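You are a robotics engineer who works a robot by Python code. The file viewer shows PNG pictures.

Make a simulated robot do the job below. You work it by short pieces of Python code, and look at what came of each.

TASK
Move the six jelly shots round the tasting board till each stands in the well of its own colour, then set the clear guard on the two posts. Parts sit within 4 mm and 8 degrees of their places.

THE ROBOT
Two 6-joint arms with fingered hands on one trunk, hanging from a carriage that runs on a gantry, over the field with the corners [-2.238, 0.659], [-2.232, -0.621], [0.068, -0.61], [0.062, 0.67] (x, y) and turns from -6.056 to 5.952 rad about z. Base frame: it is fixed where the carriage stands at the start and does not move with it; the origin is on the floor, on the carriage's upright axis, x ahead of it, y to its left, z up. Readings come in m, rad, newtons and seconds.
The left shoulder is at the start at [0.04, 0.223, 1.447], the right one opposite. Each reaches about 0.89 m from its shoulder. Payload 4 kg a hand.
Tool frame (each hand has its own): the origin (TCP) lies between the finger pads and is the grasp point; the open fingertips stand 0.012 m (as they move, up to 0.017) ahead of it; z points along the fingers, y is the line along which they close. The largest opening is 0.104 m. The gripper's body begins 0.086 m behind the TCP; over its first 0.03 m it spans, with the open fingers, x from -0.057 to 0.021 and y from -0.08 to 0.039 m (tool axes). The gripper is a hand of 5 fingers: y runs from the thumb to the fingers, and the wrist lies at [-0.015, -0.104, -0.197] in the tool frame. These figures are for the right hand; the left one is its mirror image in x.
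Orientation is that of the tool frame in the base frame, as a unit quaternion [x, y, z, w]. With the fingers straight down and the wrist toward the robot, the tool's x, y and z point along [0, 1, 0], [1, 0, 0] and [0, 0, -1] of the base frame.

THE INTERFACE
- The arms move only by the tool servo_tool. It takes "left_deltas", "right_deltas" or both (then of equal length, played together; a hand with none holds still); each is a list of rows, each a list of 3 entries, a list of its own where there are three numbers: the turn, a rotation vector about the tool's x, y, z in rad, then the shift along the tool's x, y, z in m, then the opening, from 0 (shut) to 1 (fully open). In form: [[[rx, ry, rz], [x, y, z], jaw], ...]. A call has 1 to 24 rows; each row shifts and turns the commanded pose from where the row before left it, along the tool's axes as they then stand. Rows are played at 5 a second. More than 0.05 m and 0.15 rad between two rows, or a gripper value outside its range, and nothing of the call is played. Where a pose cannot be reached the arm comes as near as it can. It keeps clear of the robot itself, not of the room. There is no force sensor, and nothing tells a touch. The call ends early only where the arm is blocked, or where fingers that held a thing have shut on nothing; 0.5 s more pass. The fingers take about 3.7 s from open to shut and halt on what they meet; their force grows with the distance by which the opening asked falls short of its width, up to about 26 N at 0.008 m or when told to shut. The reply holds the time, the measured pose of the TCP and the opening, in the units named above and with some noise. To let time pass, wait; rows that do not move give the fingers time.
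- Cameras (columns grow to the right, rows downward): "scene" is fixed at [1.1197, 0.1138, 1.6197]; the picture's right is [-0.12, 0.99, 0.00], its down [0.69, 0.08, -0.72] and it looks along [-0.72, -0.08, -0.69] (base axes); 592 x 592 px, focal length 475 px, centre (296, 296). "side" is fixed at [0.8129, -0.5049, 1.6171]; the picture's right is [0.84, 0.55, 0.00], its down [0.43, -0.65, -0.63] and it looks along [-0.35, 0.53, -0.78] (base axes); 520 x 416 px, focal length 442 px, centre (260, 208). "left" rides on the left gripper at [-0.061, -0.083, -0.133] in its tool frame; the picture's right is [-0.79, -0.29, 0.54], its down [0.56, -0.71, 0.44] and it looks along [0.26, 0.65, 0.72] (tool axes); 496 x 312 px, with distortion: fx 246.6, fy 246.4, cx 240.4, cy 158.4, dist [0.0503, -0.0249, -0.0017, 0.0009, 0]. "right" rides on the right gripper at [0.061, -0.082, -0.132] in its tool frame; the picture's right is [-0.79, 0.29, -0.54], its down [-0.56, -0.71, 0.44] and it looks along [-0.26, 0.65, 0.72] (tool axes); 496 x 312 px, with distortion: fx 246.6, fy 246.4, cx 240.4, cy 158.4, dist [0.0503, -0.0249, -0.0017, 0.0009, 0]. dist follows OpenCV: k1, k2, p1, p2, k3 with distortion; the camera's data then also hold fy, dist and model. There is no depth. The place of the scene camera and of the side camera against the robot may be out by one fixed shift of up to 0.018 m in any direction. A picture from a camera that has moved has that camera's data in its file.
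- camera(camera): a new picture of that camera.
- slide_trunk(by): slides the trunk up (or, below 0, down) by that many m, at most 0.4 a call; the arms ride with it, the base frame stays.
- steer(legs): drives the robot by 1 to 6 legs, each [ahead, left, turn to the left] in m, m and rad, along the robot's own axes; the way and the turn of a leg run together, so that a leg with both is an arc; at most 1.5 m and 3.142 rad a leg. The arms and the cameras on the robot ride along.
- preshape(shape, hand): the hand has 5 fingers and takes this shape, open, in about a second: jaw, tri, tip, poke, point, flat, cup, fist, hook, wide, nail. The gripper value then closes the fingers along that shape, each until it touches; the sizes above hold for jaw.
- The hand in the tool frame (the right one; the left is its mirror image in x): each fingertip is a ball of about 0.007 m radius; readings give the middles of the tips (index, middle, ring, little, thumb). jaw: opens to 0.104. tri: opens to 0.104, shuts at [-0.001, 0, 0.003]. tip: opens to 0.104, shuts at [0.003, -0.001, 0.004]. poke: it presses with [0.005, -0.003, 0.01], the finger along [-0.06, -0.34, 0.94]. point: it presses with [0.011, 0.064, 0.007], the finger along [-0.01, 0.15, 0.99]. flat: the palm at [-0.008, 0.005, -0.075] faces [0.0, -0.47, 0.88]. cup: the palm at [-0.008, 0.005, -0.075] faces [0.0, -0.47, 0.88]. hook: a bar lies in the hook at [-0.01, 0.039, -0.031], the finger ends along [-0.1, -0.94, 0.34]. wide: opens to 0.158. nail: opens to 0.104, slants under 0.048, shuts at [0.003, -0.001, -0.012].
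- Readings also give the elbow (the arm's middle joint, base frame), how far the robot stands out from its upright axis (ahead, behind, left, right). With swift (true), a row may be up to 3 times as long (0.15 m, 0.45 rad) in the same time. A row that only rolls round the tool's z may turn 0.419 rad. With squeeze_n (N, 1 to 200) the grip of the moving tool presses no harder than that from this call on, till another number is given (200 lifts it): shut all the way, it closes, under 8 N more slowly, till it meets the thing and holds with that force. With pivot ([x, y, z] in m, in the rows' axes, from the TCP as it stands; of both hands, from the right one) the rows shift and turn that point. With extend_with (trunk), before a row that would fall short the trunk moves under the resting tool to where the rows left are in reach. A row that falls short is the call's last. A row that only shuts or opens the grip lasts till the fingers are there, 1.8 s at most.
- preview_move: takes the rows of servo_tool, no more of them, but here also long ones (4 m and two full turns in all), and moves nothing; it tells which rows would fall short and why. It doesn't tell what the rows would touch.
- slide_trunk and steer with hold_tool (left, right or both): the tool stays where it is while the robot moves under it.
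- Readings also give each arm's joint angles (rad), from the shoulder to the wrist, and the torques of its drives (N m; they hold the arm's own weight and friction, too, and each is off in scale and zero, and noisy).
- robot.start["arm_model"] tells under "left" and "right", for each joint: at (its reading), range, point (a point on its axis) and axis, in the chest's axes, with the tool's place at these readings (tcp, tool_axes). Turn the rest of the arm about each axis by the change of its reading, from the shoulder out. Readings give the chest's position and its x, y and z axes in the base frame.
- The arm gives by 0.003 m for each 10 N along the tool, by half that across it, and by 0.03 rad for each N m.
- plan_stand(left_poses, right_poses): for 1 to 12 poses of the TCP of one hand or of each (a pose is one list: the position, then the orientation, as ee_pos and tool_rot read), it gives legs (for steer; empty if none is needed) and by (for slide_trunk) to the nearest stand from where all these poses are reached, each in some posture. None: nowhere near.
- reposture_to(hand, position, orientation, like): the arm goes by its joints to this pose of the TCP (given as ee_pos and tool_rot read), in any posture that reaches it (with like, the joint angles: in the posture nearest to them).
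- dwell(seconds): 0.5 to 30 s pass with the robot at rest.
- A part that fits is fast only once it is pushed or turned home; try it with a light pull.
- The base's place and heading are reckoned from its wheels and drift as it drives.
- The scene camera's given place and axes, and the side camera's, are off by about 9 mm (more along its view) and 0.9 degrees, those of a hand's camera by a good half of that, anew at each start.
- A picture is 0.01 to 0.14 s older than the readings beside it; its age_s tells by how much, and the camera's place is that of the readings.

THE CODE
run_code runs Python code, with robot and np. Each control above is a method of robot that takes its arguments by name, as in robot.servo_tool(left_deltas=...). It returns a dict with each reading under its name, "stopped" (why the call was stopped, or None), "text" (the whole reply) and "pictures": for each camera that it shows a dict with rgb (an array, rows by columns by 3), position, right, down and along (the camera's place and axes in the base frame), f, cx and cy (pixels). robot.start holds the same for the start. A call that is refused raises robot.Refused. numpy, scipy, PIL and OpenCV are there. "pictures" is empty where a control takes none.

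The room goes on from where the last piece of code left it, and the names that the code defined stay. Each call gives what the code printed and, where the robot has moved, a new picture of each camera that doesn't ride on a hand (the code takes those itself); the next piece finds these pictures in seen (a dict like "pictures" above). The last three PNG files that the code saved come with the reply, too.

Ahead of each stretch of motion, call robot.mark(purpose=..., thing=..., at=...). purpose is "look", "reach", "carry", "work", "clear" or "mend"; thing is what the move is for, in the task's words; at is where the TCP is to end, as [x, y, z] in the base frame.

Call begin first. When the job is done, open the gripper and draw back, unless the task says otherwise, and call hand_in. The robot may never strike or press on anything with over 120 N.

Request:
begin()

```text
The code runs in /workdir/runs/start0.
time: 0.0
left_ee_pos: [0.5912, 0.4247, 1.0803]
left_tool_rot: [0.706, 0.708, 0.001, 0.001]
left_finger_gap: 0.1035
left_shape: jaw
left_fingertips: [[-0.0102, 0.0575, 0.003], [0.0104, 0.0592, 0.0042], [0.0315, 0.0591, 0.0004], [0.0558, 0.0548, -0.0175], [-0.0003, -0.0592, 0.0019]]
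left_joint angles: [0.419, 0.429, 0.0, 1.585, 0.426, -1.354, 0.009]
left_joint torques: [14.37, 8.06, -0.05, 7.54, -0.77, 0.8, 0.1]
left_elbow: [0.1971, 0.3662, 1.174]
right_ee_pos: [0.5098, -0.3525, 1.1934]
right_tool_rot: [0.707, 0.707, 0.001, 0.0]
right_finger_gap: 0.1038
right_shape: jaw
right_fingertips: [[0.0104, 0.0579, 0.0035], [-0.0101, 0.0593, 0.0043], [-0.0308, 0.0596, 0.0005], [-0.0554, 0.0549, -0.0177], [-0.0001, -0.0593, 0.0011]]
right_joint angles: [-0.668, 2.229, 0.0, 2.143, 0.473, -0.457, 1.815]
right_joint torques: [15.62, 8.14, 0.62, -2.24, -0.34, -0.22, 0.04]
right_elbow: [0.192, -0.496, 1.5941]
trunk travel left (down, up): [-0.62, 0.18]
robot x, y, heading: [-0.0006, 0.0016, -0.003]
stands out: [0.668, 0.094, 0.487, 0.576]
chest position: [-0.0, 0.0005, 1.4471]
chest axes: [[1.0, 0.0, 0.0], [0.0, 1.0, 0.0], [0.0, 0.0, 1.0]]
at 0 s; pictures: scene, side
```

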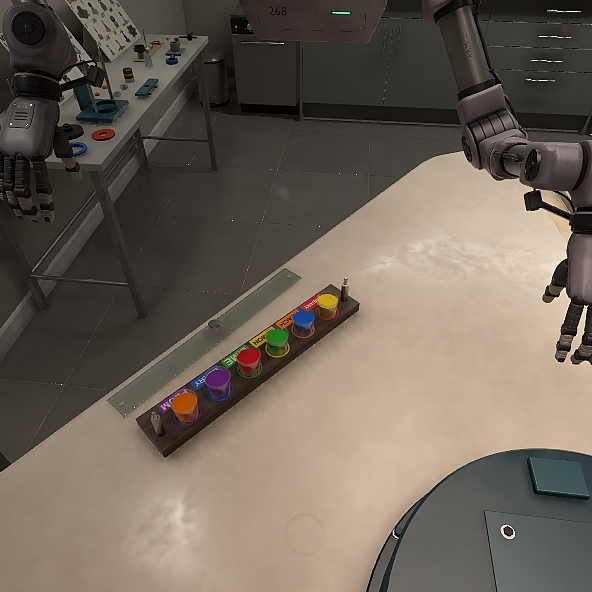

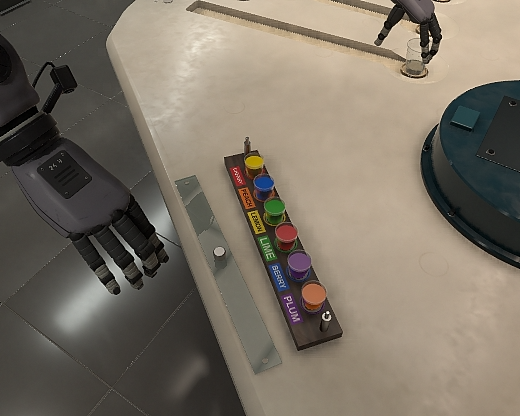

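```python
import cv2, json
from PIL import Image
print(robot.start.keys())
print(robot.start['text'])
print(robot.start['arm_model'])
P={}
for c in ['scene','side','left','right']:
    r=robot.camera(camera=c)
    p=r['pictures'][c]; P[c]=p
    print(c,{k:v for k,v in p.items() if k!='rgb'})
def crop(p,box,s,name):
    im=Image.fromarray(p['rgb']).crop(box); im=im.resize((im.width*s,im.height*s),Image.BICUBIC); im.save(name)
crop(P['scene'],(90,250,380,470),4,'a.png')
crop(P['side'],(160,120,360,390),4,'b.png')
Image.fromarray(np.vstack([P['left']['rgb'],P['right']['rgb']])).save('c.png')
```

```text
dict_keys(['stopped', 'text', 'time', 'left_ee_pos', 'left_tool_rot', 'left_finger_gap', 'left_shape', 'left_fingertips', 'left_joint angles', 'left_joint torques', 'left_elbow', 'right_ee_pos', 'right_tool_rot', 'right_finger_gap', 'right_shape', 'right_fingertips', 'right_joint angles', 'right_joint torques', 'right_elbow', 'trunk travel left (down, up)', 'robot x, y, heading', 'stands out', 'chest position', 'chest axes', 'pictures', 'arm_model'])
time: 0.0
left_ee_pos: [0.5912, 0.4247, 1.0803]
left_tool_rot: [0.706, 0.708, 0.001, 0.001]
left_finger_gap: 0.1035
left_shape: jaw
left_fingertips: [[-0.0102, 0.0575, 0.003], [0.0104, 0.0592, 0.0042], [0.0315, 0.0591, 0.0004], [0.0558, 0.0548, -0.0175], [-0.0003, -0.0592, 0.0019]]
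left_joint angles: [0.419, 0.429, 0.0, 1.585, 0.426, -1.354, 0.009]
left_joint torques: [14.37, 8.06, -0.05, 7.54, -0.77, 0.8, 0.1]
left_elbow: [0.1971, 0.3662, 1.174]
right_ee_pos: [0.5098, -0.3525, 1.1934]
right_tool_rot: [0.707, 0.707, 0.001, 0.0]
right_finger_gap: 0.1038
right_shape: jaw
right_fingertips: [[0.0104, 0.0579, 0.0035], [-0.0101, 0.0593, 0.0043], [-0.0308, 0.0596, 0.0005], [-0.0554, 0.0549, -0.0177], [-0.0001, -0.0593, 0.0011]]
right_joint angles: [-0.668, 2.229, 0.0, 2.143, 0.473, -0.457, 1.815]
right_joint torques: [15.62, 8.14, 0.62, -2.24, -0.34, -0.22, 0.04]
right_elbow: [0.192, -0.496, 1.5941]
trunk travel left (down, up): [-0.62, 0.18]
robot x, y, heading: [-0.0006, 0.0016, -0.003]
stands out: [0.668, 0.094, 0.487, 0.576]
chest position: [-0.0, 0.0005, 1.4471]
chest axes: [[1.0, 0.0, 0.0], [0.0, 1.0, 0.0], [0.0, 0.0, 1.0]]
{'left': {'at': [0.41923, 0.42865, 0.0, 1.58441, 0.42586, -1.35525, 0.00855], 'range': [[-1.15192, 2.96706], [-0.40143, 2.56563], [0.0, 0.0], [0.03491, 2.51327], [-2.86234, 2.86234], [-2.00713, 2.00713], [-3.00197, 3.00197]], 'point': [[0.04, 0.1524, 0.0], [0.04, 0.223, 0.0], [0.0782, 0.2659, -0.0857], [0.195, 0.366, -0.2736], [0.2964, 0.3781, -0.2572], [0.4874, 0.4394, -0.169], [0.5206, 0.4395, -0.2129]], 'axis': [[0.0, -1.0, 0.0], [0.9134, 0.0, 0.407], [0.0, 0.0, 0.0], [0.1692, -0.9095, -0.3797], [-0.9083, 0.0057, -0.4182], [-0.0039, -1.0, -0.005], [-0.6029, -0.0016, 0.7978]], 'slides': [False, False, False, False, False, False, False], 'tcp': [0.5922, 0.4247, -0.3661], 'tool_axes': [[-0.0029, 1.0, -0.0002], [1.0, 0.0029, 0.0014], [0.0014, -0.0002, -1.0]]}, 'right': {'at': [-0.66811, 2.22948, 0.0, 2.14326, 0.47211, -0.45728, 1.81584], 'range': [[-1.15192, 2.96706], [-0.40143, 2.56563], [0.0, 0.0], [0.03491, 2.51327], [-2.86234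, 2.86234], [-2.00713, 2.00713], [-3.00197, 3.00197]], 'point': [[0.04, -0.1523, 0.0], [0.04, -0.223, 0.0], [0.0791, -0.3046, 0.0496], [0.1943, -0.4951, 0.1466], [0.2617, -0.4729, 0.0715], [0.4056, -0.3677, -0.056], [0.4387, -0.3677, -0.0999]], 'axis': [[0.0, -1.0, 0.0], [-0.785, 0.0, 0.6195], [0.0, 0.0, 0.0], [0.4899, 0.6121, 0.6208], [0.4544, 0.4284, -0.781], [0.7747, 0.2428, 0.5839], [0.6019, 0.0002, -0.7986]], 'slides': [False, False, False, False, False, False, False], 'tcp': [0.51, -0.3527, -0.2533], 'tool_axes': [[-0.0003, 1.0, 0.0001], [1.0, 0.0003, 0.0001], [0.0001, 0.0001, -1.0]]}}
scene {'position': array([1.1197, 0.1138, 1.6197]), 'right': array([-0.1156,  0.9933,  0.    ]), 'down': array([ 0.6892,  0.0802, -0.7201]), 'along': array([-0.7153, -0.0833, -0.6938]), 'f': 475.2, 'cx': 296.0, 'cy': 296.0, 'age_s': 0.094}
side {'position': array([ 0.8129, -0.5049,  1.6171]), 'right': array([0.8362, 0.5485, 0.    ]), 'down': array([ 0.4263, -0.6499, -0.6292]), 'along': array([-0.3451,  0.5262, -0.7772]), 'f': 441.6, 'cx': 260.0, 'cy': 208.0, 'age_s': 0.081}
left {'position': array([0.5095, 0.3634, 1.2129]), 'right': array([-0.2853, -0.7894, -0.5436]), 'down': array([-0.7069,  0.5563, -0.4369]), 'along': array([ 0.6472,  0.2595, -0.7167]), 'f': 246.6, 'cx': 240.4, 'cy': 158.4, 'fy': 246.4, 'dist': array([ 0.0503, -0.0249, -0.0017,  0.0009,  0.    ]), 'model': 'radial', 'age_s': 0.09}
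right {'position': array([ 0.4281, -0.2909,  1.3235]), 'right': array([ 0.2881, -0.7893,  0.5421]), 'down': array([-0.706 , -0.5577, -0.4367]), 'along': array([ 0.647 , -0.257 , -0.7179]), 'f': 246.6, 'cx': 240.4, 'cy': 158.4, 'fy': 246.4, 'dist': array([ 0.0503, -0.0249, -0.0017,  0.0009,  0.    ]), 'model': 'radial', 'age_s': 0.099}
at 0 s; pictures: a.png, b.png, c.png
```

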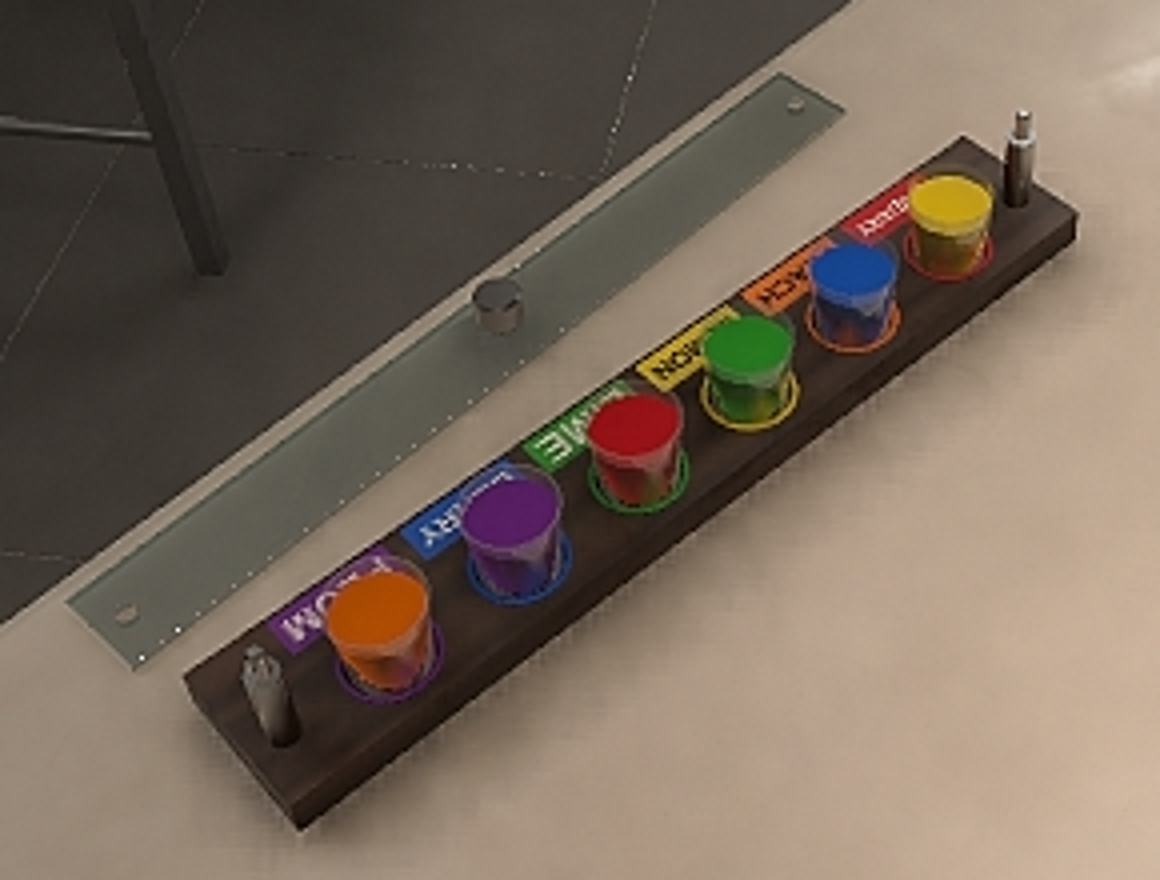

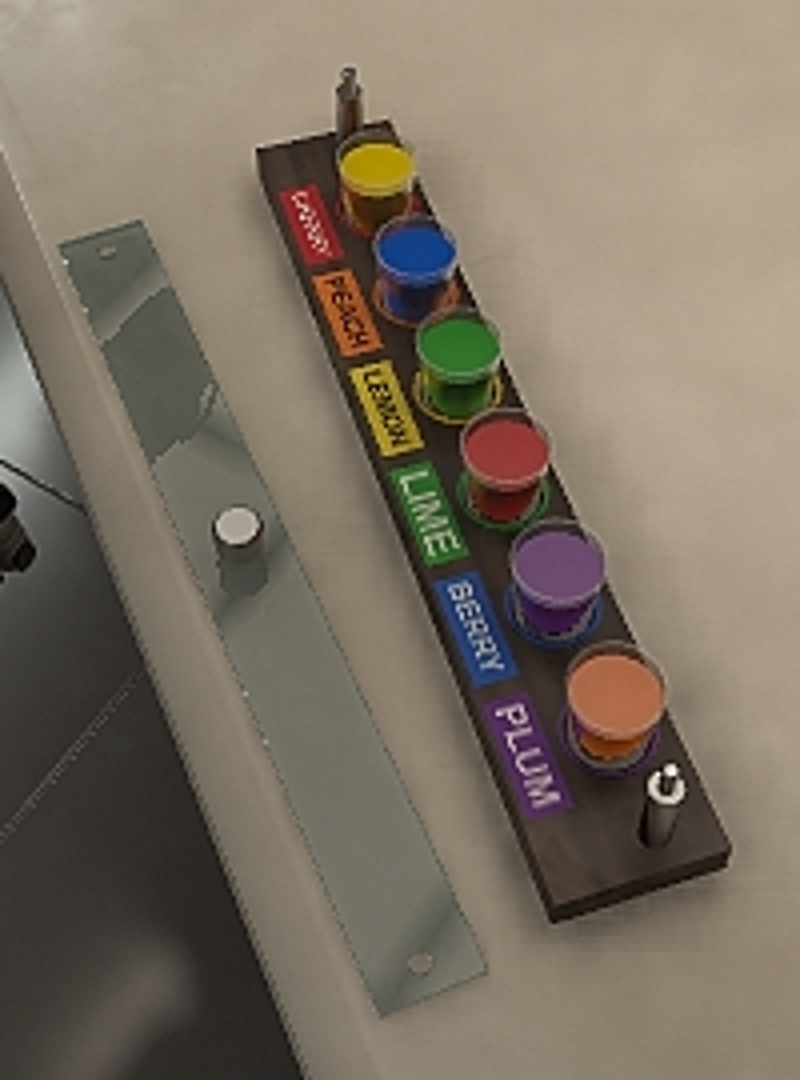

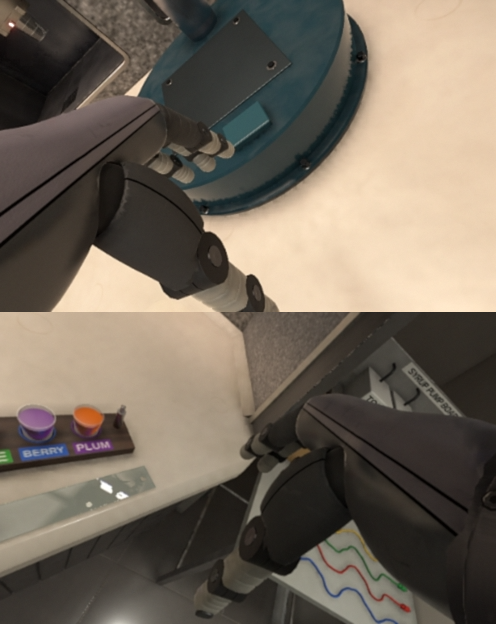

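```python
from scipy.spatial.transform import Rotation as Rot
def grab(c,n=6):
    ims=[];ps=[]
    for i in range(n):
        r=robot.camera(camera=c); p=r['pictures'][c]; ims.append(p['rgb'].astype(float)); ps.append(p)
    p=dict(ps[-1]); p['avg']=np.mean(ims,0); p['rgb']=np.clip(p['avg']+.5,0,255).astype(np.uint8)
    for k in ['position','right','down','along']: p[k]=np.mean([q[k] for q in ps],0)
    p['read']={k:v for k,v in r.items() if k not in('pictures','text')}
    return p
def Kd(p):
    return np.array([[p['f'],0,p['cx']],[0,p.get('fy',p['f']),p['cy']],[0,0,1.]]), np.array(p.get('dist',np.zeros(5)),float)
def Rc(p): return np.array([p['right'],p['down'],p['along']]).T
def ray(p,uv):
    K,d=Kd(p); x=cv2.undistortPoints(np.array([[uv]],float),K,d)[0,0]
    v=Rc(p)@np.array([x[0],x[1],1]); return p['position'],v/np.linalg.norm(v)
def proj(p,X):
    K,d=Kd(p); Xc=(np.atleast_2d(X)-p['position'])@Rc(p)
    return cv2.projectPoints(Xc.reshape(-1,1,3),np.zeros(3),np.zeros(3),K,d)[0][:,0]
def tri(obs):
    A=np.zeros((3,3));b=np.zeros(3);rs=[]
    for p,uv in obs:
        o,v=ray(p,uv);M=np.eye(3)-np.outer(v,v);A+=M;b+=M@o;rs.append((o,M))
    X=np.linalg.solve(A,b); return X,[round(float(np.linalg.norm(M@(X-o))),4) for o,M in rs]
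def onz(p,uv,z):
    o,v=ray(p,uv); return o+v*(z-o[2])/v[2]
P0={c:grab(c,10) for c in ['scene','side','right','left']}
print(P0['scene']['read'])
np.set_printoptions(precision=4,suppress=True,linewidth=160)
def crop(p,box,s,name,gamma=1.0,grid=True):
    a=(255*(p['rgb']/255.)**gamma).astype(np.uint8)
    im=Image.fromarray(a).crop(box); im=im.resize((im.width*s,im.height*s),Image.BICUBIC); 
    if name: im.save(name)
    return np.array(im)
A=lambda x,y:(90+x/4-.5,250+y/4-.5)
B=lambda x,y:(160+x/4-.5,120+y/4-.5)
F={'post0top':(A(1023,113),B(348,72)),'post1top':(A(254,650),B(670,770)),
'yel':(A(950,199),B(377,166)),'blu':(A(853,268),B(415,248)),'grn':(A(747,344),B(459,344)),'red':(A(634,423),B(506,450)),'pur':(A(511,511),B(558,565)),'ora':(A(377,608),B(616,690)),
'knob':(A(497,295),B(237,525)),'h0':(A(796,105),B(107,251)),'h1':(A(126,613),B(421,963)),
'bc0':(A(963,136),B(256,149)),'bc1':(A(1078,212),B(391,120)),'bc2':(A(300,808),B(731,850)),'bc3':(A(185,678),B(553,905)),
'g0':(A(780,72),B(59,244)),'g1':(A(846,110),B(141,220)),'g2':(A(135,670),B(487,971)),'g3':(A(66,603),B(382,1016))}
for k,(a,b) in F.items():
    print(k,*tri([(P0['scene'],a),(P0['side'],b)]))
crop(P0['right'],(0,60,200,250),5,'c.png',0.8)
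```

```text
{'stopped': None, 'taken': ''}
post0top [0.3567 0.127  0.9316] [0.011, 0.011]
post1top [ 0.7239 -0.1699  0.9418] [0.0034, 0.0034]
yel [0.4    0.0921 0.9064] [0.01, 0.01]
blu [0.4559 0.0469 0.9089] [0.0079, 0.0079]
grn [0.5134 0.0008 0.9103] [0.0069, 0.0069]
red [ 0.5694 -0.045   0.9116] [0.0068, 0.0068]
pur [ 0.6257 -0.0904  0.9129] [0.0057, 0.0057]
ora [ 0.682  -0.1352  0.9147] [0.0039, 0.0039]
knob [ 0.471  -0.139   0.8826] [0.0072, 0.0072]
h0 [ 0.2737 -0.0076  0.851 ] [0.0108, 0.0108]
h1 [ 0.6656 -0.2689  0.8625] [0.0041, 0.0041]
bc0 [0.3093 0.095  0.8693] [0.0103, 0.0103]
bc1 [0.3627 0.1626 0.8676] [0.0103, 0.0103]
bc2 [ 0.7552 -0.1545  0.872 ] [0.0038, 0.0038]
bc3 [ 0.7033 -0.2221  0.8781] [0.0031, 0.0031]
g0 [ 0.2484 -0.0207  0.8542] [0.011, 0.011]
g1 [0.275  0.023  0.8512] [0.0108, 0.0108]
g2 [ 0.6911 -0.2553  0.8583] [0.0035, 0.0035]
g3 [ 0.6647 -0.2976  0.8647] [0.0039, 0.0039]
at 0 s; pictures: c.png
```

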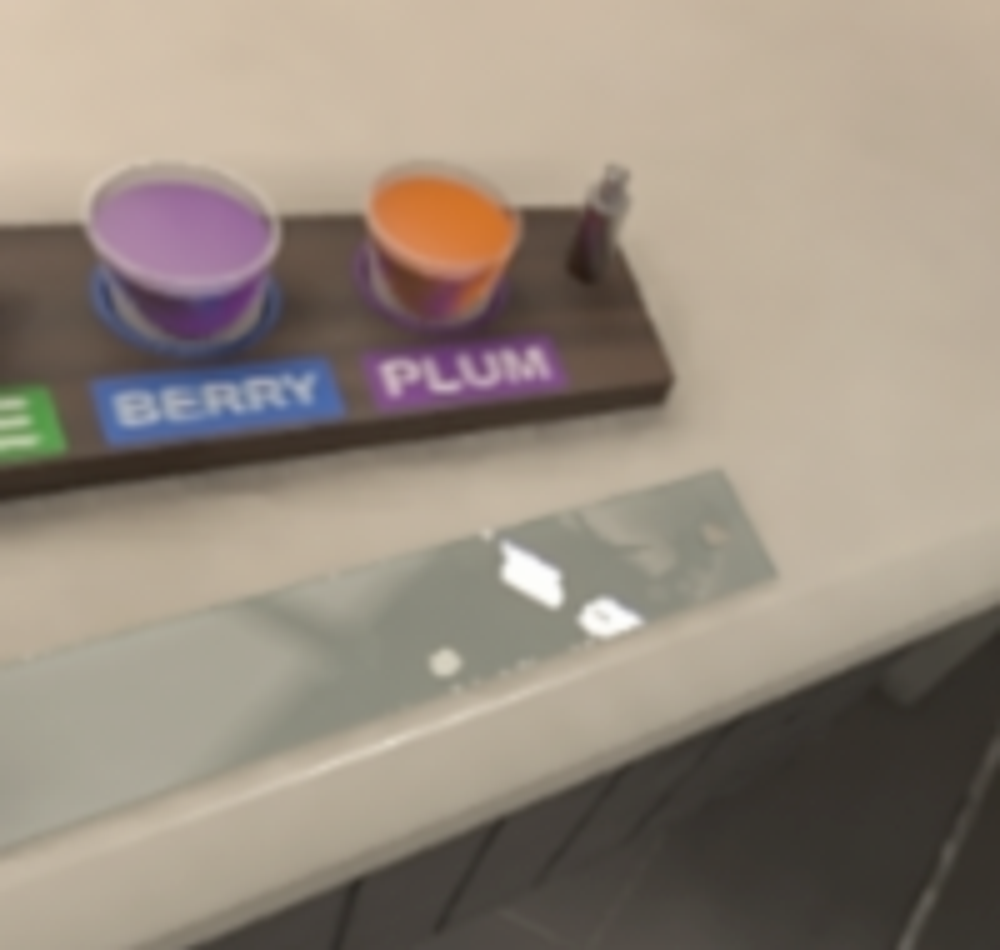

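```python
S=robot.start
def tips(r,h):
    R=Rot.from_quat(r[h+'_tool_rot']).as_matrix(); return np.array(r[h+'_ee_pos'])+np.array(r[h+'_fingertips'])@R.T
def view(p,box,s,pts=None,gamma=0.7,rad=None,ticks=True,lines=None):
    a=crop(p,box,s,None,gamma).copy()
    f=lambda uv:(int(round((uv[0]+.5-box[0])*s)),int(round((uv[1]+.5-box[1])*s)))
    if pts is not None:
        for i,X in enumerate(pts):
            uv=proj(p,X)[0]
            if np.abs(uv).max()>3000: continue
            r=3 if rad is None else int(rad*p['f']/np.dot(X-p['position'],p['along'])*s)
            cv2.circle(a,f(uv),abs(r),(0,255,0),1,cv2.LINE_AA)
    if lines is not None:
        for L in lines:
            uv=proj(p,np.array(L)); 
            if np.abs(uv).max()>1500: continue
            q=((uv+.5-np.array(box[:2]))*s-.5)*16
            cv2.polylines(a,[q.round().astype(np.int32)],False,(0,255,255),1,cv2.LINE_AA,4)
    return a
def save(a,n): Image.fromarray(a).save(n)
save(np.hstack([view(P0['scene'],(0,150,70,240),8,tips(S,'right'),0.55,0.007),view(P0['scene'],(522,280,592,370),8,tips(S,'left'),0.7,0.007)]),'a.png')
save(np.hstack([view(P0['side'],(95,220,180,305),7,tips(S,'right'),0.55,0.007),view(P0['side'],(365,0,450,85),7,tips(S,'left'),0.7,0.007)]),'b.png')
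save(view(P0['right'],(170,80,370,312),4,tips(S,'right'),0.55,0.007),'c.png')
```

```text
at 0 s; pictures: a.png, b.png, c.png
```

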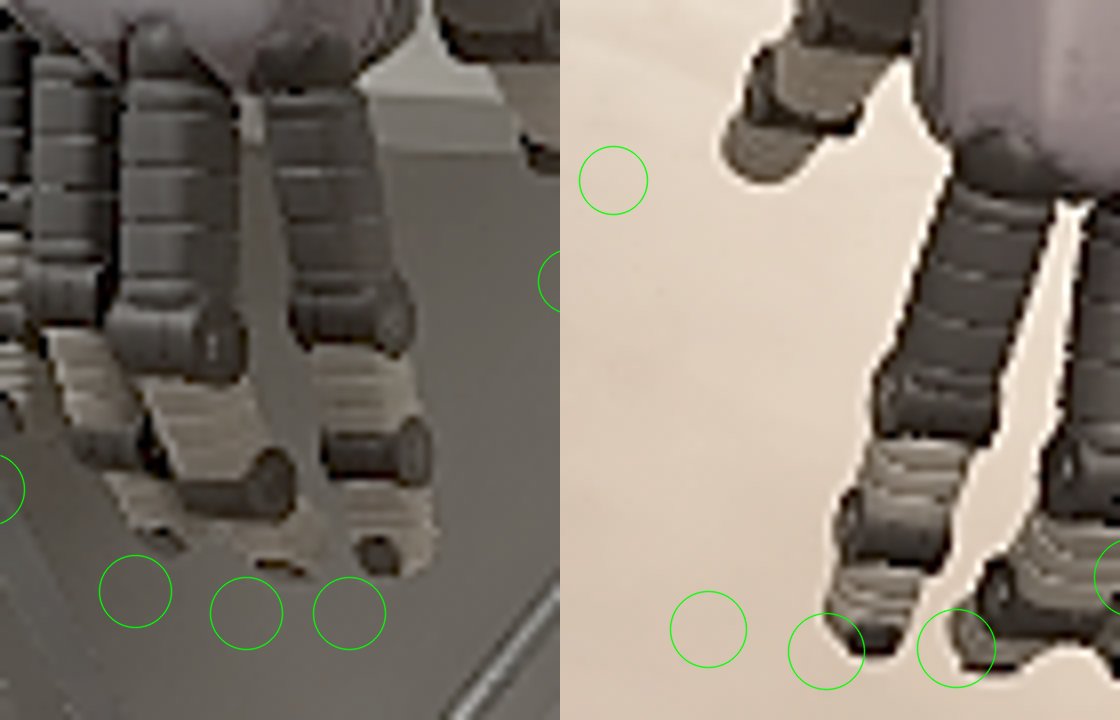

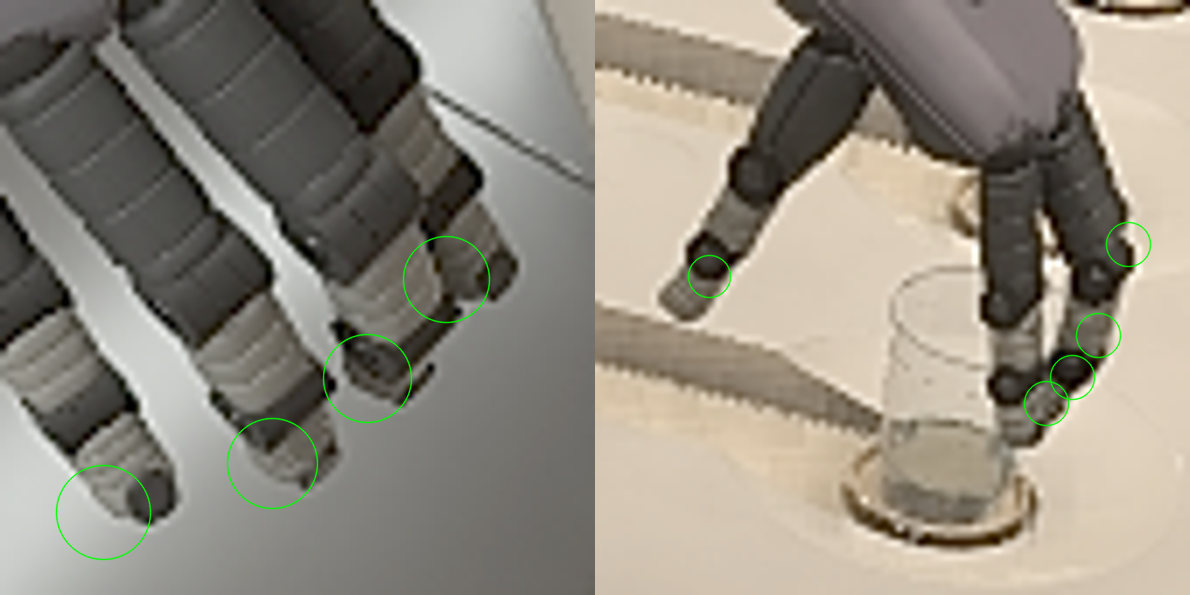

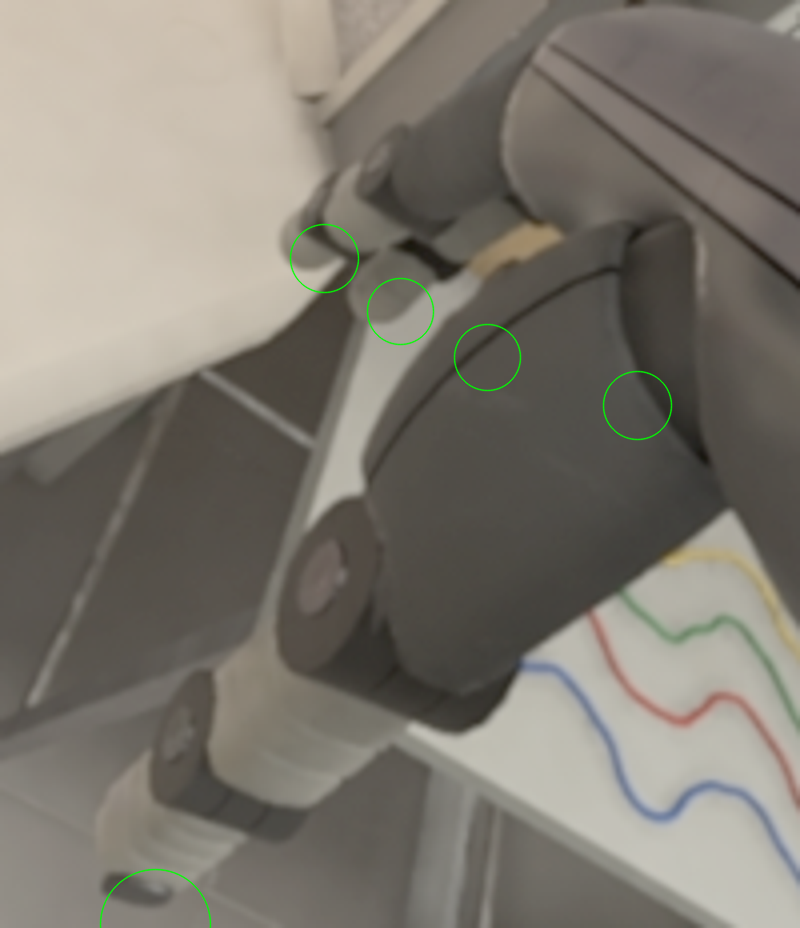

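```python
save(view(P0['scene'],(100,340,240,465),8,gamma=0.7),'a.png')
save(view(P0['scene'],(235,260,375,385),8,gamma=0.7),'b.png')
save(np.hstack([view(P0['side'],(170,130,290,270),6,gamma=0.8),view(P0['side'],(230,240,350,380),6,gamma=0.8)]),'c.png')
```

```text
at 0 s; pictures: a.png, b.png, c.png
```

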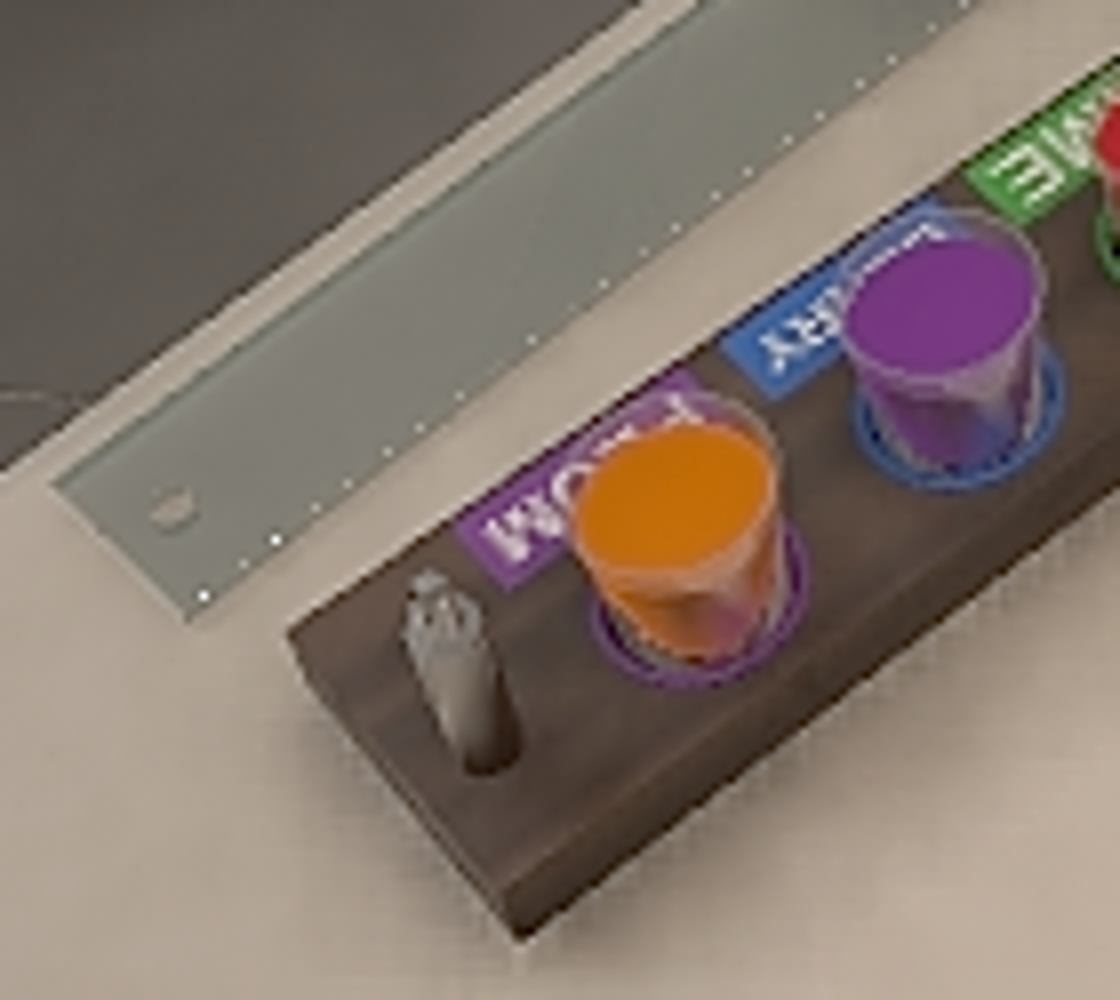

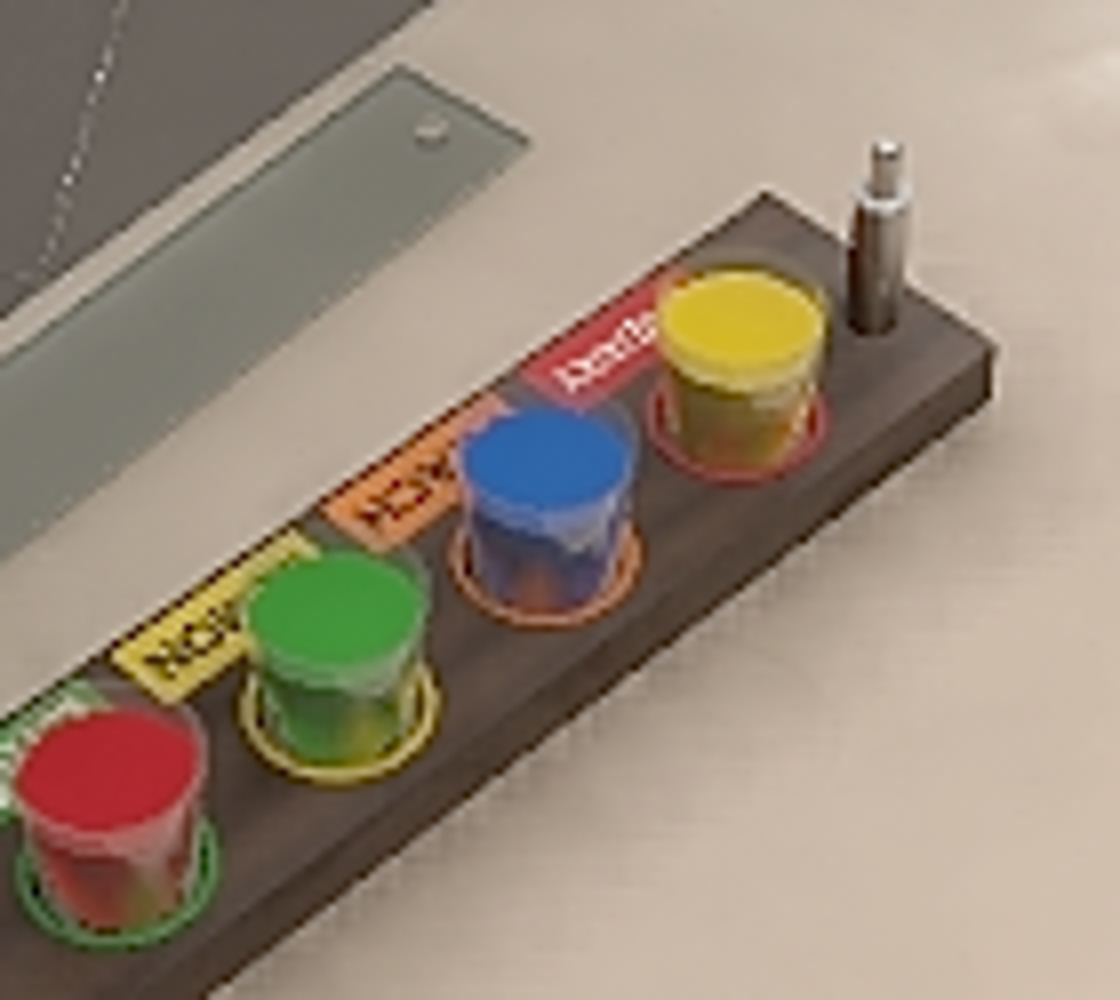

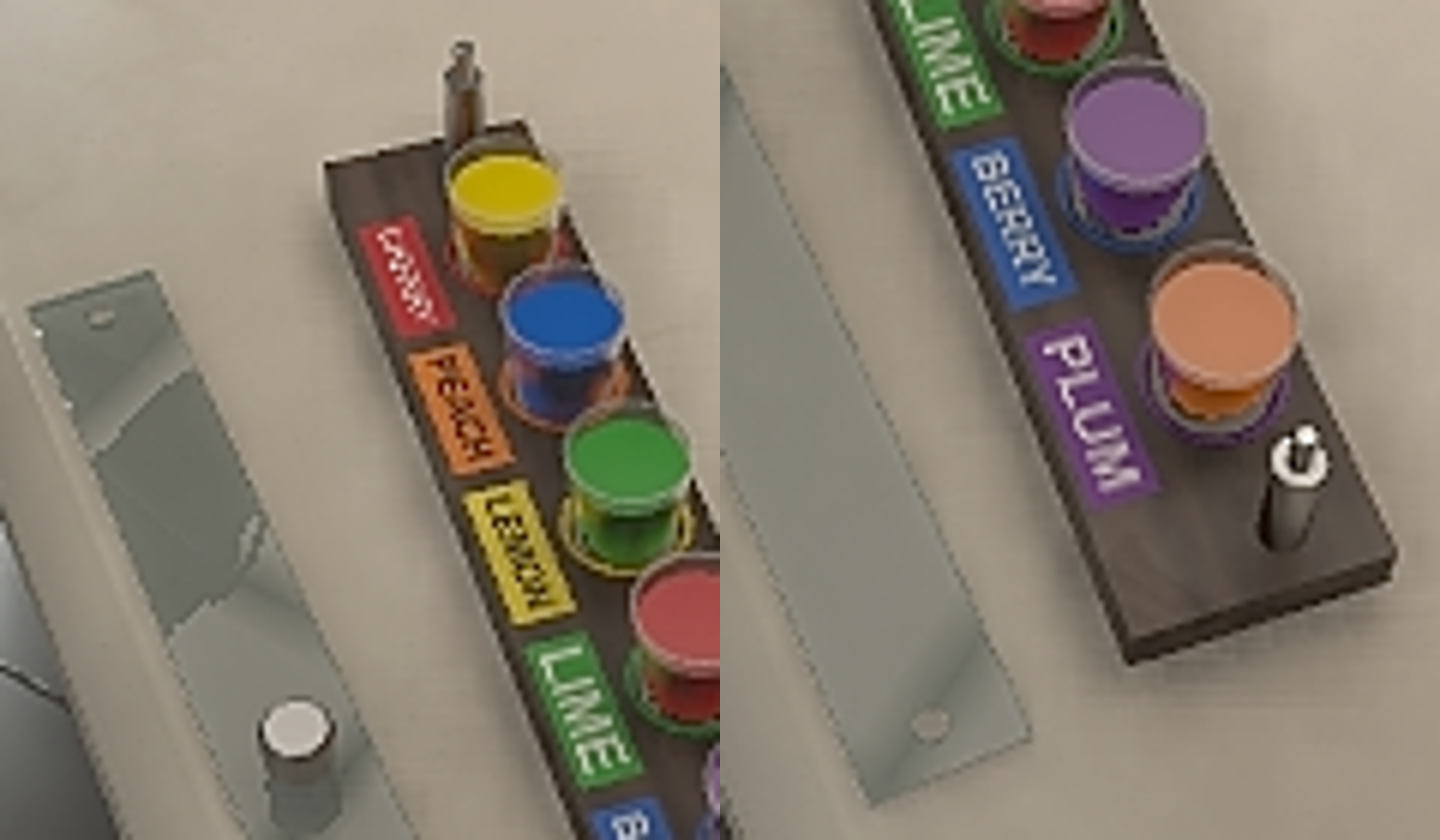

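```python
from scipy.optimize import least_squares
M=dict(bx=.54,by=-.02,th=np.radians(-39),zb=.875,zt=.855,L=.253,v0=-.052,v1=.034,d=.072,a=.236,zpin=.937,zsh=.925,zj=.91,
       lw=.031,l0=-.05,l1=-.029,gx=.47,gy=-.139,gth=np.radians(-33.7),gt=.004,gL=.25,gw=.025,zk=.883)
for c in ['scene','side','right']:
    for i in range(6): M[f'{c}{i}']=0.
def Bp(m,u,v,z): c,s=np.cos(m['th']),np.sin(m['th']); return np.array([m['bx']+c*u-s*v,m['by']+s*u+c*v,z])
def Gp(m,u,v,z): c,s=np.cos(m['gth']),np.sin(m['gth']); return np.array([m['gx']+c*u-s*v,m['gy']+s*u+c*v,z])
def PT(m,n):
    if not isinstance(n,str): return np.array(n)
    k=n.split('_'); t=k[0]
    if t in('bc','bb'):
        i=int(k[1]); return Bp(m,[-1,-1,1,1][i]*m['L'],[m['v0'],m['v1'],m['v1'],m['v0']][i],m['zb'] if t=='bc' else m['zt'])
    if t=='pin': return Bp(m,(2*int(k[1])-1)*m['a'],0,m['zpin'])
    if t=='sh': return Bp(m,(2*int(k[1])-1)*m['a'],0,m['zsh'])
    if t=='pb': return Bp(m,(2*int(k[1])-1)*m['a'],0,m['zb'])
    if t=='j': return Bp(m,(int(k[1])-2.5)*m['d'],0,m['zj'])
    if t=='w': return Bp(m,(int(k[1])-2.5)*m['d'],0,m['zb'])
    if t=='l':
        i=int(k[2]); return Bp(m,(int(k[1])-2.5)*m['d']+[-1,-1,1,1][i]*m['lw'],[m['l0'],m['l1'],m['l1'],m['l0']][i],m['zb'])
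    if t=='g':
        i=int(k[1]); return Gp(m,[-1,-1,1,1][i]*m['gL'],[-1,1,1,-1][i]*m['gw'],m['zt']+m['gt']*.6)
    if t=='h': return Gp(m,(2*int(k[1])-1)*m['a'],0,m['zt']+m['gt']*.5)
    if t=='knob': return Gp(m,0,0,m['zk'])
def cor(p,c,m=None):
    m=m or M; q=dict(p); R=Rc(p); U,_,Vt=np.linalg.svd(R); R=U@Vt
    e=np.array([m[f'{c}{i}'] for i in range(6)])
    q['position']=p['position']+R@e[3:]; R2=R@Rot.from_rotvec(e[:3]).as_matrix()
    q['right'],q['down'],q['along']=R2.T; return q
OBS=[]
def add(p,c,x0,y0,s,d,sig=0.5,ox=0,oy=0):
    it=d.items() if isinstance(d,dict) else d
    OBS.append((p,c,[(n,(x0+(uv[0]-ox)/s-.5,y0+(uv[1]-oy)/s-.5),sig*(2 if isinstance(n,str) and n[0]=='j' else 1)) for n,uv in it]))
sc,sd,rc=P0['scene'],P0['side'],P0['right']
add(sc,'scene',100,340,8,{'g_3':(51,486),'g_2':(190,622),'h_1':(173,509),'bc_3':(287,634),'bc_2':(505,890),'bb_2':(521,944),'pin_1':(428,585),'sh_1':(443,624),'l_5_3':(453,529),'l_5_2':(508,590),'l_5_0':(682,369),'l_4_3':(720,343),'l_4_2':(776,401),'l_3_3':(963,174),'l_3_2':(1020,226),'j_5':(675,482),'j_4':(942,294)})
add(sc,'scene',235,260,8,{'g_0':(399,63),'g_1':(533,141),'h_0':(431,131),'bc_0':(766,190),'bc_1':(998,343),'bb_1':(992,397),'pin_0':(887,150),'sh_0':(882,196),'l_2_3':(110,657),'l_2_2':(170,705),'l_2_0':(295,529),'l_1_3':(324,508),'l_1_2':(383,552),'l_0_3':(521,370),'j_0':(742,311),'j_1':(547,450),'j_2':(337,601),'j_3':(109,764)})
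add(sd,'side',170,130,6,{'g_0':(27,306),'g_1':(153,269),'h_0':(101,317),'bc_0':(323,163),'bc_1':(524,118),'pin_0':(463,47),'l_0_0':(359,228),'l_0_1':(411,214),'l_0_2':(456,326),'l_0_3':(399,340),'l_1_0':(409,353),'l_1_1':(464,342),'l_1_2':(514,461),'l_1_3':(455,476),'l_2_0':(464,492),'l_2_1':(523,480),'l_2_2':(577,612),'l_2_3':(516,628),'l_3_0':(524,646),'l_3_1':(583,630),'l_3_2':(643,773),'l_3_3':(581,792),'knob':(297,728),'j_0':(505,178),'j_1':(563,307),'j_2':(628,451)})
add(sd,'side',230,240,6,{'g_3':(872,806),'g_2':(1032,739),'h_1':(931,725),'bc_3':(1125,638),'bb_3':(1129,667),'bc_2':(1398,551),'bb_2':(1392,580),'pin_1':(1305,436),'sh_1':(1300,463),'l_4_0':(949,153),'l_4_1':(1013,136),'l_4_2':(1079,294),'l_4_3':(1014,313),'l_5_0':(1024,336),'l_5_1':(1089,316),'l_5_2':(1161,490),'l_5_3':(1094,511),'j_4':(1137,124),'j_5':(1225,314)},ox=720)
add(rc,'right',0,60,5,{'g_2':(722,468),'g_3':(778,577),'h_1':(714,532),'bc_3':(675,377),'bb_3':(665,402),'pin_1':(617,172),'l_4_0':(109,446),'l_4_1':(92,381),'l_4_2':(331,359),'l_4_3':(347,417),'l_5_0':(378,412),'l_5_1':(362,354),'l_5_2':(551,337),'l_5_3':(570,388),'l_3_2':(53,386),'l_3_3':(68,453),'j_4':(182,229),'j_5':(443,217)})
TR,TL=tips(S,'right'),tips(S,'left')
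add(sc,'scene',0,150,8,[(TR[0],(392,535)),(TR[1],(280,538)),(TR[2],(152,512))],1.2)
add(sc,'scene',522,280,8,[(TL[4],(765,145)),(TL[0],(875,615)),(TL[1],(990,632))],1.2,ox=560)
add(sd,'side',95,220,7,[(TR[2],(130,478)),(TR[1],(296,443)),(TR[0],(385,360)),(TR[4],(478,262))],1.5)
add(sd,'side',365,0,7,[(TL[4],(683,298)),(TL[0],(1020,425)),(TL[1],(1047,400))],1.0,ox=595)
add(rc,'right',170,80,4,[(TR[0],(313,238)),(TR[1],(385,290)),(TR[4],(152,845))],2.0)
PRI={'gt':(.004,.001)}
for c,sr,st in [('scene',.016,.015),('side',.016,.015),('right',.009,.005)]:
    for i in range(6): PRI[f'{c}{i}']=(0,sr if i<3 else st)
EXTRA=[]
def fit(verbose=True,fixed=()):
    keys=[k for k in M if k not in fixed]
    def res(x,split=False):
        m=dict(M); m.update(zip(keys,x)); out=[]
        for p,c,L in OBS:
            q=cor(p,c,m); uv=proj(q,np.array([PT(m,n) for n,_,_ in L]))
            out.append(((uv-np.array([o[1] for o in L]))/np.array([o[2] for o in L])[:,None]).ravel())
        for f in EXTRA: out.append(f(m))
        out.append(np.array([(m[k]-a)/s for k,(a,s) in PRI.items()]))
        return out if split else np.concatenate(out)
    r=least_squares(res,[M[k] for k in keys],loss='soft_l1',f_scale=1.5,x_scale=.01)
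    M.update(zip(keys,map(float,r.x))); sd_=np.sqrt(np.diag(np.linalg.pinv(r.jac.T@r.jac)))
    if verbose:
        print('  '.join(f'{k}={M[k]:.4f}±{s:.4f}' for k,s in zip(keys,sd_)))
        print([round(float(np.sqrt(np.mean(o**2))),2) for o in res(r.x,True)])
    return res(r.x,True)
o=fit()
print(np.degrees([M['th'],M['gth']]))
for i in range(5,10): print(o[i])
```

```text
bx=0.5568±0.0013  by=-0.0282±0.0008  th=-0.6677±0.0028  zb=0.8937±0.0017  zt=0.8721±0.0018  L=0.2417±0.0007  v0=-0.0533±0.0006  v1=0.0294±0.0005  d=0.0692±0.0002  a=0.2254±0.0007  zpin=0.9531±0.0016  zsh=0.9383±0.0019  zj=0.9315±0.0017  lw=0.0301±0.0002  l0=-0.0508±0.0005  l1=-0.0290±0.0004  gx=0.4865±0.0016  gy=-0.1421±0.0010  gth=-0.5788±0.0030  gt=0.0034±0.0010  gL=0.2403±0.0009  gw=0.0255±0.0004  zk=0.8999±0.0025  scene0=0.0067±0.0035  scene1=-0.0138±0.0049  scene2=-0.0063±0.0017  scene3=-0.0040±0.0044  scene4=0.0136±0.0027  scene5=0.0244±0.0014  side0=-0.0039±0.0038  side1=-0.0135±0.0038  side2=0.0050±0.0028  side3=0.0194±0.0031  side4=-0.0110±0.0035  side5=-0.0071±0.0023  right0=0.0255±0.0058  right1=-0.0053±0.0040  right2=0.0113±0.0042  right3=0.0033±0.0012  right4=0.0072±0.0020  right5=-0.0136±0.0020
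[0.52, 0.49, 0.45, 0.67, 0.69, 0.93, 0.45, 22.57, 0.34, 1.03, 1.22]
[-38.2538 -33.1604]
[-1.849   0.3332 -1.0958  0.0529  0.5668  0.296 ]
[-0.395   0.5631 -0.5373 -0.2956  0.4915  0.3848]
[  7.7339   3.5889   1.0035  -1.2861   0.0212  -2.738  -60.0361 -19.6911]
[ 0.0615 -0.1817 -0.2159 -0.4158 -0.1377 -0.6413]
[-0.2788  1.8627 -0.2284  1.6402  0.2198 -0.2028]
at 0 s; pictures: none, as the robot has not moved
```

```python
OBS.pop(7)
add(sd,'side',95,220,7,[(TR[3],(130,478)),(TR[2],(296,443)),(TR[1],(388,360)),(TR[0],(476,262))],1.5)
o=fit()
print(np.degrees([M['th'],M['gth']]))
for i in range(5,10): print(o[i])
print(S['right_fingertips'])
```

```text
bx=0.5533±0.0012  by=-0.0320±0.0007  th=-0.6776±0.0026  zb=0.8833±0.0014  zt=0.8613±0.0016  L=0.2442±0.0007  v0=-0.0531±0.0006  v1=0.0305±0.0006  d=0.0700±0.0002  a=0.2274±0.0007  zpin=0.9440±0.0014  zsh=0.9284±0.0017  zj=0.9221±0.0016  lw=0.0304±0.0002  l0=-0.0505±0.0004  l1=-0.0286±0.0004  gx=0.4829±0.0015  gy=-0.1462±0.0009  gth=-0.5891±0.0028  gt=0.0030±0.0011  gL=0.2423±0.0008  gw=0.0257±0.0004  zk=0.8886±0.0023  scene0=-0.0079±0.0033  scene1=-0.0078±0.0048  scene2=-0.0057±0.0016  scene3=-0.0110±0.0044  scene4=0.0036±0.0026  scene5=0.0229±0.0013  side0=0.0068±0.0028  side1=0.0100±0.0033  side2=-0.0012±0.0025  side3=-0.0068±0.0024  side4=0.0056±0.0022  side5=-0.0085±0.0022  right0=-0.0008±0.0044  right1=-0.0014±0.0037  right2=0.0009±0.0036  right3=0.0026±0.0012  right4=0.0032±0.0016  right5=-0.0132±0.0017
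[0.55, 0.42, 0.39, 0.64, 0.63, 0.68, 0.36, 0.36, 0.58, 0.46, 0.84]
[-38.8215 -33.7548]
[-1.1348  0.0158 -0.4657 -0.2801  1.0949 -0.0498]
[-0.149  -0.0395 -0.3425 -0.604   0.538   0.0551]
[ 0.8054 -0.0483  0.0399 -0.2145 -0.0951 -0.2365]
[-0.2333  0.9251 -0.2449  0.7571 -0.1245 -0.6693]
[ 0.2298  0.7395  0.0519 -0.2209  0.1025 -0.2784 -0.9499 -0.1299]
[[0.0104, 0.0579, 0.0035], [-0.0101, 0.0593, 0.0043], [-0.0308, 0.0596, 0.0005], [-0.0554, 0.0549, -0.0177], [-0.0001, -0.0593, 0.0011]]
at 0 s; pictures: none, as the robot has not moved
```

```python
def circ(c,r,n=48): t=np.linspace(0,2*np.pi,n); return np.array(c)+np.c_[r*np.cos(t),r*np.sin(t),0*t]
def model_lines(cups=range(6),rr=.0235,rw=.0245):
    L=[circ(PT(M,f'j_{i}'),rr) for i in cups]+[circ(PT(M,f'w_{i}'),rw) for i in range(6)]
    for i in (0,1): L+=[circ(PT(M,f'pin_{i}'),.004),circ(PT(M,f'sh_{i}'),.008),circ(PT(M,f'h_{i}'),.006)]
    L+=[circ(PT(M,'knob'),.012),[PT(M,f'bc_{i%4}') for i in range(5)]]
    return L
save(view(cor(sc,'scene'),(100,300,290,465),6,gamma=0.7,lines=model_lines()),'a.png')
save(view(cor(sd,'side'),(200,190,350,380),6,gamma=0.7,lines=model_lines()),'b.png')
AM=S['arm_model']
def fk(h,q):
    a=AM[h]; T=np.eye(4); pts=[]
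    for i in range(7):
        ax=np.array(a['axis'][i]); p=np.array(a['point'][i]); pts.append((T@np.r_[p,1])[:3])
        if not ax.any(): continue
        R=Rot.from_rotvec(ax/np.linalg.norm(ax)*(q[i]-a['at'][i])).as_matrix(); D=np.eye(4); D[:3,:3]=R; D[:3,3]=p-R@p; T=T@D
    return (T@np.r_[a['tcp'],1])[:3], T[:3,:3]@np.array(a['tool_axes']).T, pts
def ik(h,X,R,q0,chest=(0,0,1.447)):
    idx=[0,1,3,4,5,6]; rg=np.array(AM[h]['range'])[idx]
    def f(x):
        q=np.zeros(7);q[idx]=x;p,Rr,_=fk(h,q); return np.r_[p+chest-X,.3*Rot.from_matrix(Rr@R.T).as_rotvec()]
    r=least_squares(f,np.clip(np.array(q0)[idx],rg[:,0]+1e-3,rg[:,1]-1e-3),bounds=(rg[:,0],rg[:,1])); q=np.zeros(7);q[idx]=r.x
    return q,np.linalg.norm(r.fun)
def Rdown(yaw): c,s=np.cos(yaw),np.sin(yaw); return np.array([[-s,c,0],[c,s,0],[0,0,-1.]]).T
YAW=M['th']+np.pi/2
for ch in (1.447,1.30):
    q=np.array(S['right_joint angles']); X0=np.array(S['right_ee_pos']); X1=Bp(M,.175,0,1.0)
    for t in np.linspace(0,1,8):
        q,e=ik('right',X0+(X1-X0)*t,Rdown(YAW*t),q,(0,0,ch))
    for nm,X in [(i,Bp(M,(i-2.5)*.07,0,z)) for i in (5,3,1,0) for z in (.99,.91)]+[('k',PT(M,'knob'))]:
        q,e=ik('right',X,Rdown(YAW),q,(0,0,ch)); print(ch,nm,X,q,round(e,4),fk('right',q)[2][3]+[0,0,ch])
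```

```text
1.447 5 [ 0.6897 -0.1417  0.99  ] [-1.1519  2.5656  0.      1.7175 -1.1964 -0.6125  3.002 ] 0.2534 [ 0.316  -0.4104  1.5367]
1.447 5 [ 0.6897 -0.1417  0.91  ] [-1.1519  2.5656  0.      1.7244 -1.1982 -0.5557  3.002 ] 0.2889 [ 0.316  -0.4104  1.5367]
1.447 3 [ 0.5806 -0.054   0.99  ] [-1.1519  2.5656  0.      1.9257 -1.1378 -0.6647  2.8976] 0.2391 [ 0.316  -0.4104  1.5367]
1.447 3 [ 0.5806 -0.054   0.91  ] [-1.1519  2.5656  0.      1.9177 -1.1273 -0.601   2.8871] 0.2754 [ 0.316  -0.4104  1.5367]
1.447 1 [0.4715 0.0338 0.99  ] [-1.1519  2.5656  0.      2.1807 -0.9926 -0.7272  2.6629] 0.2504 [ 0.316  -0.4104  1.5367]
1.447 1 [0.4715 0.0338 0.91  ] [-1.1519  2.5656  0.      2.139  -1.0016 -0.6525  2.6903] 0.2883 [ 0.316  -0.4104  1.5367]
1.447 0 [0.417  0.0777 0.99  ] [-1.1519  2.5656  0.      2.2959 -0.9441 -0.7558  2.5737] 0.2657 [ 0.316  -0.4104  1.5367]
1.447 0 [0.417  0.0777 0.91  ] [-1.1519  2.5656  0.      2.2414 -0.957  -0.6767  2.6122] 0.3045 [ 0.316  -0.4104  1.5367]
1.447 k [ 0.4829 -0.1462  0.8886] [-1.1519  2.5656  0.      1.9201 -1.1759 -0.4636  2.9064] 0.1959 [ 0.316  -0.4104  1.5367]
1.3 5 [ 0.6897 -0.1417  0.99  ] [-0.9541  2.5656  0.      1.7103  1.0331  0.5749  0.8022] 0.1923 [ 0.293  -0.4104  1.4422]
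1.3 5 [ 0.6897 -0.1417  0.91  ] [-1.1032  2.5656  0.      1.6574  1.1598  0.6336  0.6316] 0.2143 [ 0.3113 -0.4104  1.403 ]
1.3 3 [ 0.5806 -0.054   0.99  ] [-0.8275  2.5656  0.      2.0331  1.1556  0.4815  0.6504] 0.2067 [ 0.273  -0.4104  1.473 ]
1.3 3 [ 0.5806 -0.054   0.91  ] [-1.008   2.5656  0.      1.9821  1.3482  0.5792  0.3798] 0.2284 [ 0.3003 -0.4104  1.4284]
1.3 1 [0.4715 0.0338 0.99  ] [-0.7523  2.5656  0.      2.3265  1.4326  0.4812  0.3382] 0.2449 [ 0.2594 -0.4104  1.49  ]
1.3 1 [0.4715 0.0338 0.91  ] [-0.9822  2.5656  0.      2.295   1.6858  0.6477 -0.0514] 0.2634 [ 0.2969 -0.4104  1.435 ]
1.3 0 [0.417  0.0777 0.99  ] [-0.7621  2.5656  0.      2.4944  1.7233  0.5726 -0.0119] 0.2699 [ 0.2612 -0.4104  1.4879]
1.3 0 [0.417  0.0777 0.91  ] [-1.0072  2.5656  0.      2.4441  1.8485  0.7371 -0.2899] 0.2858 [ 0.3002 -0.4104  1.4286]
1.3 k [ 0.4829 -0.1462  0.8886] [-1.0829  2.5656  0.      2.0816  1.6508  0.5467  0.0196] 0.1287 [ 0.3092 -0.4104  1.4085]
at 0 s; pictures: a.png, b.png
```

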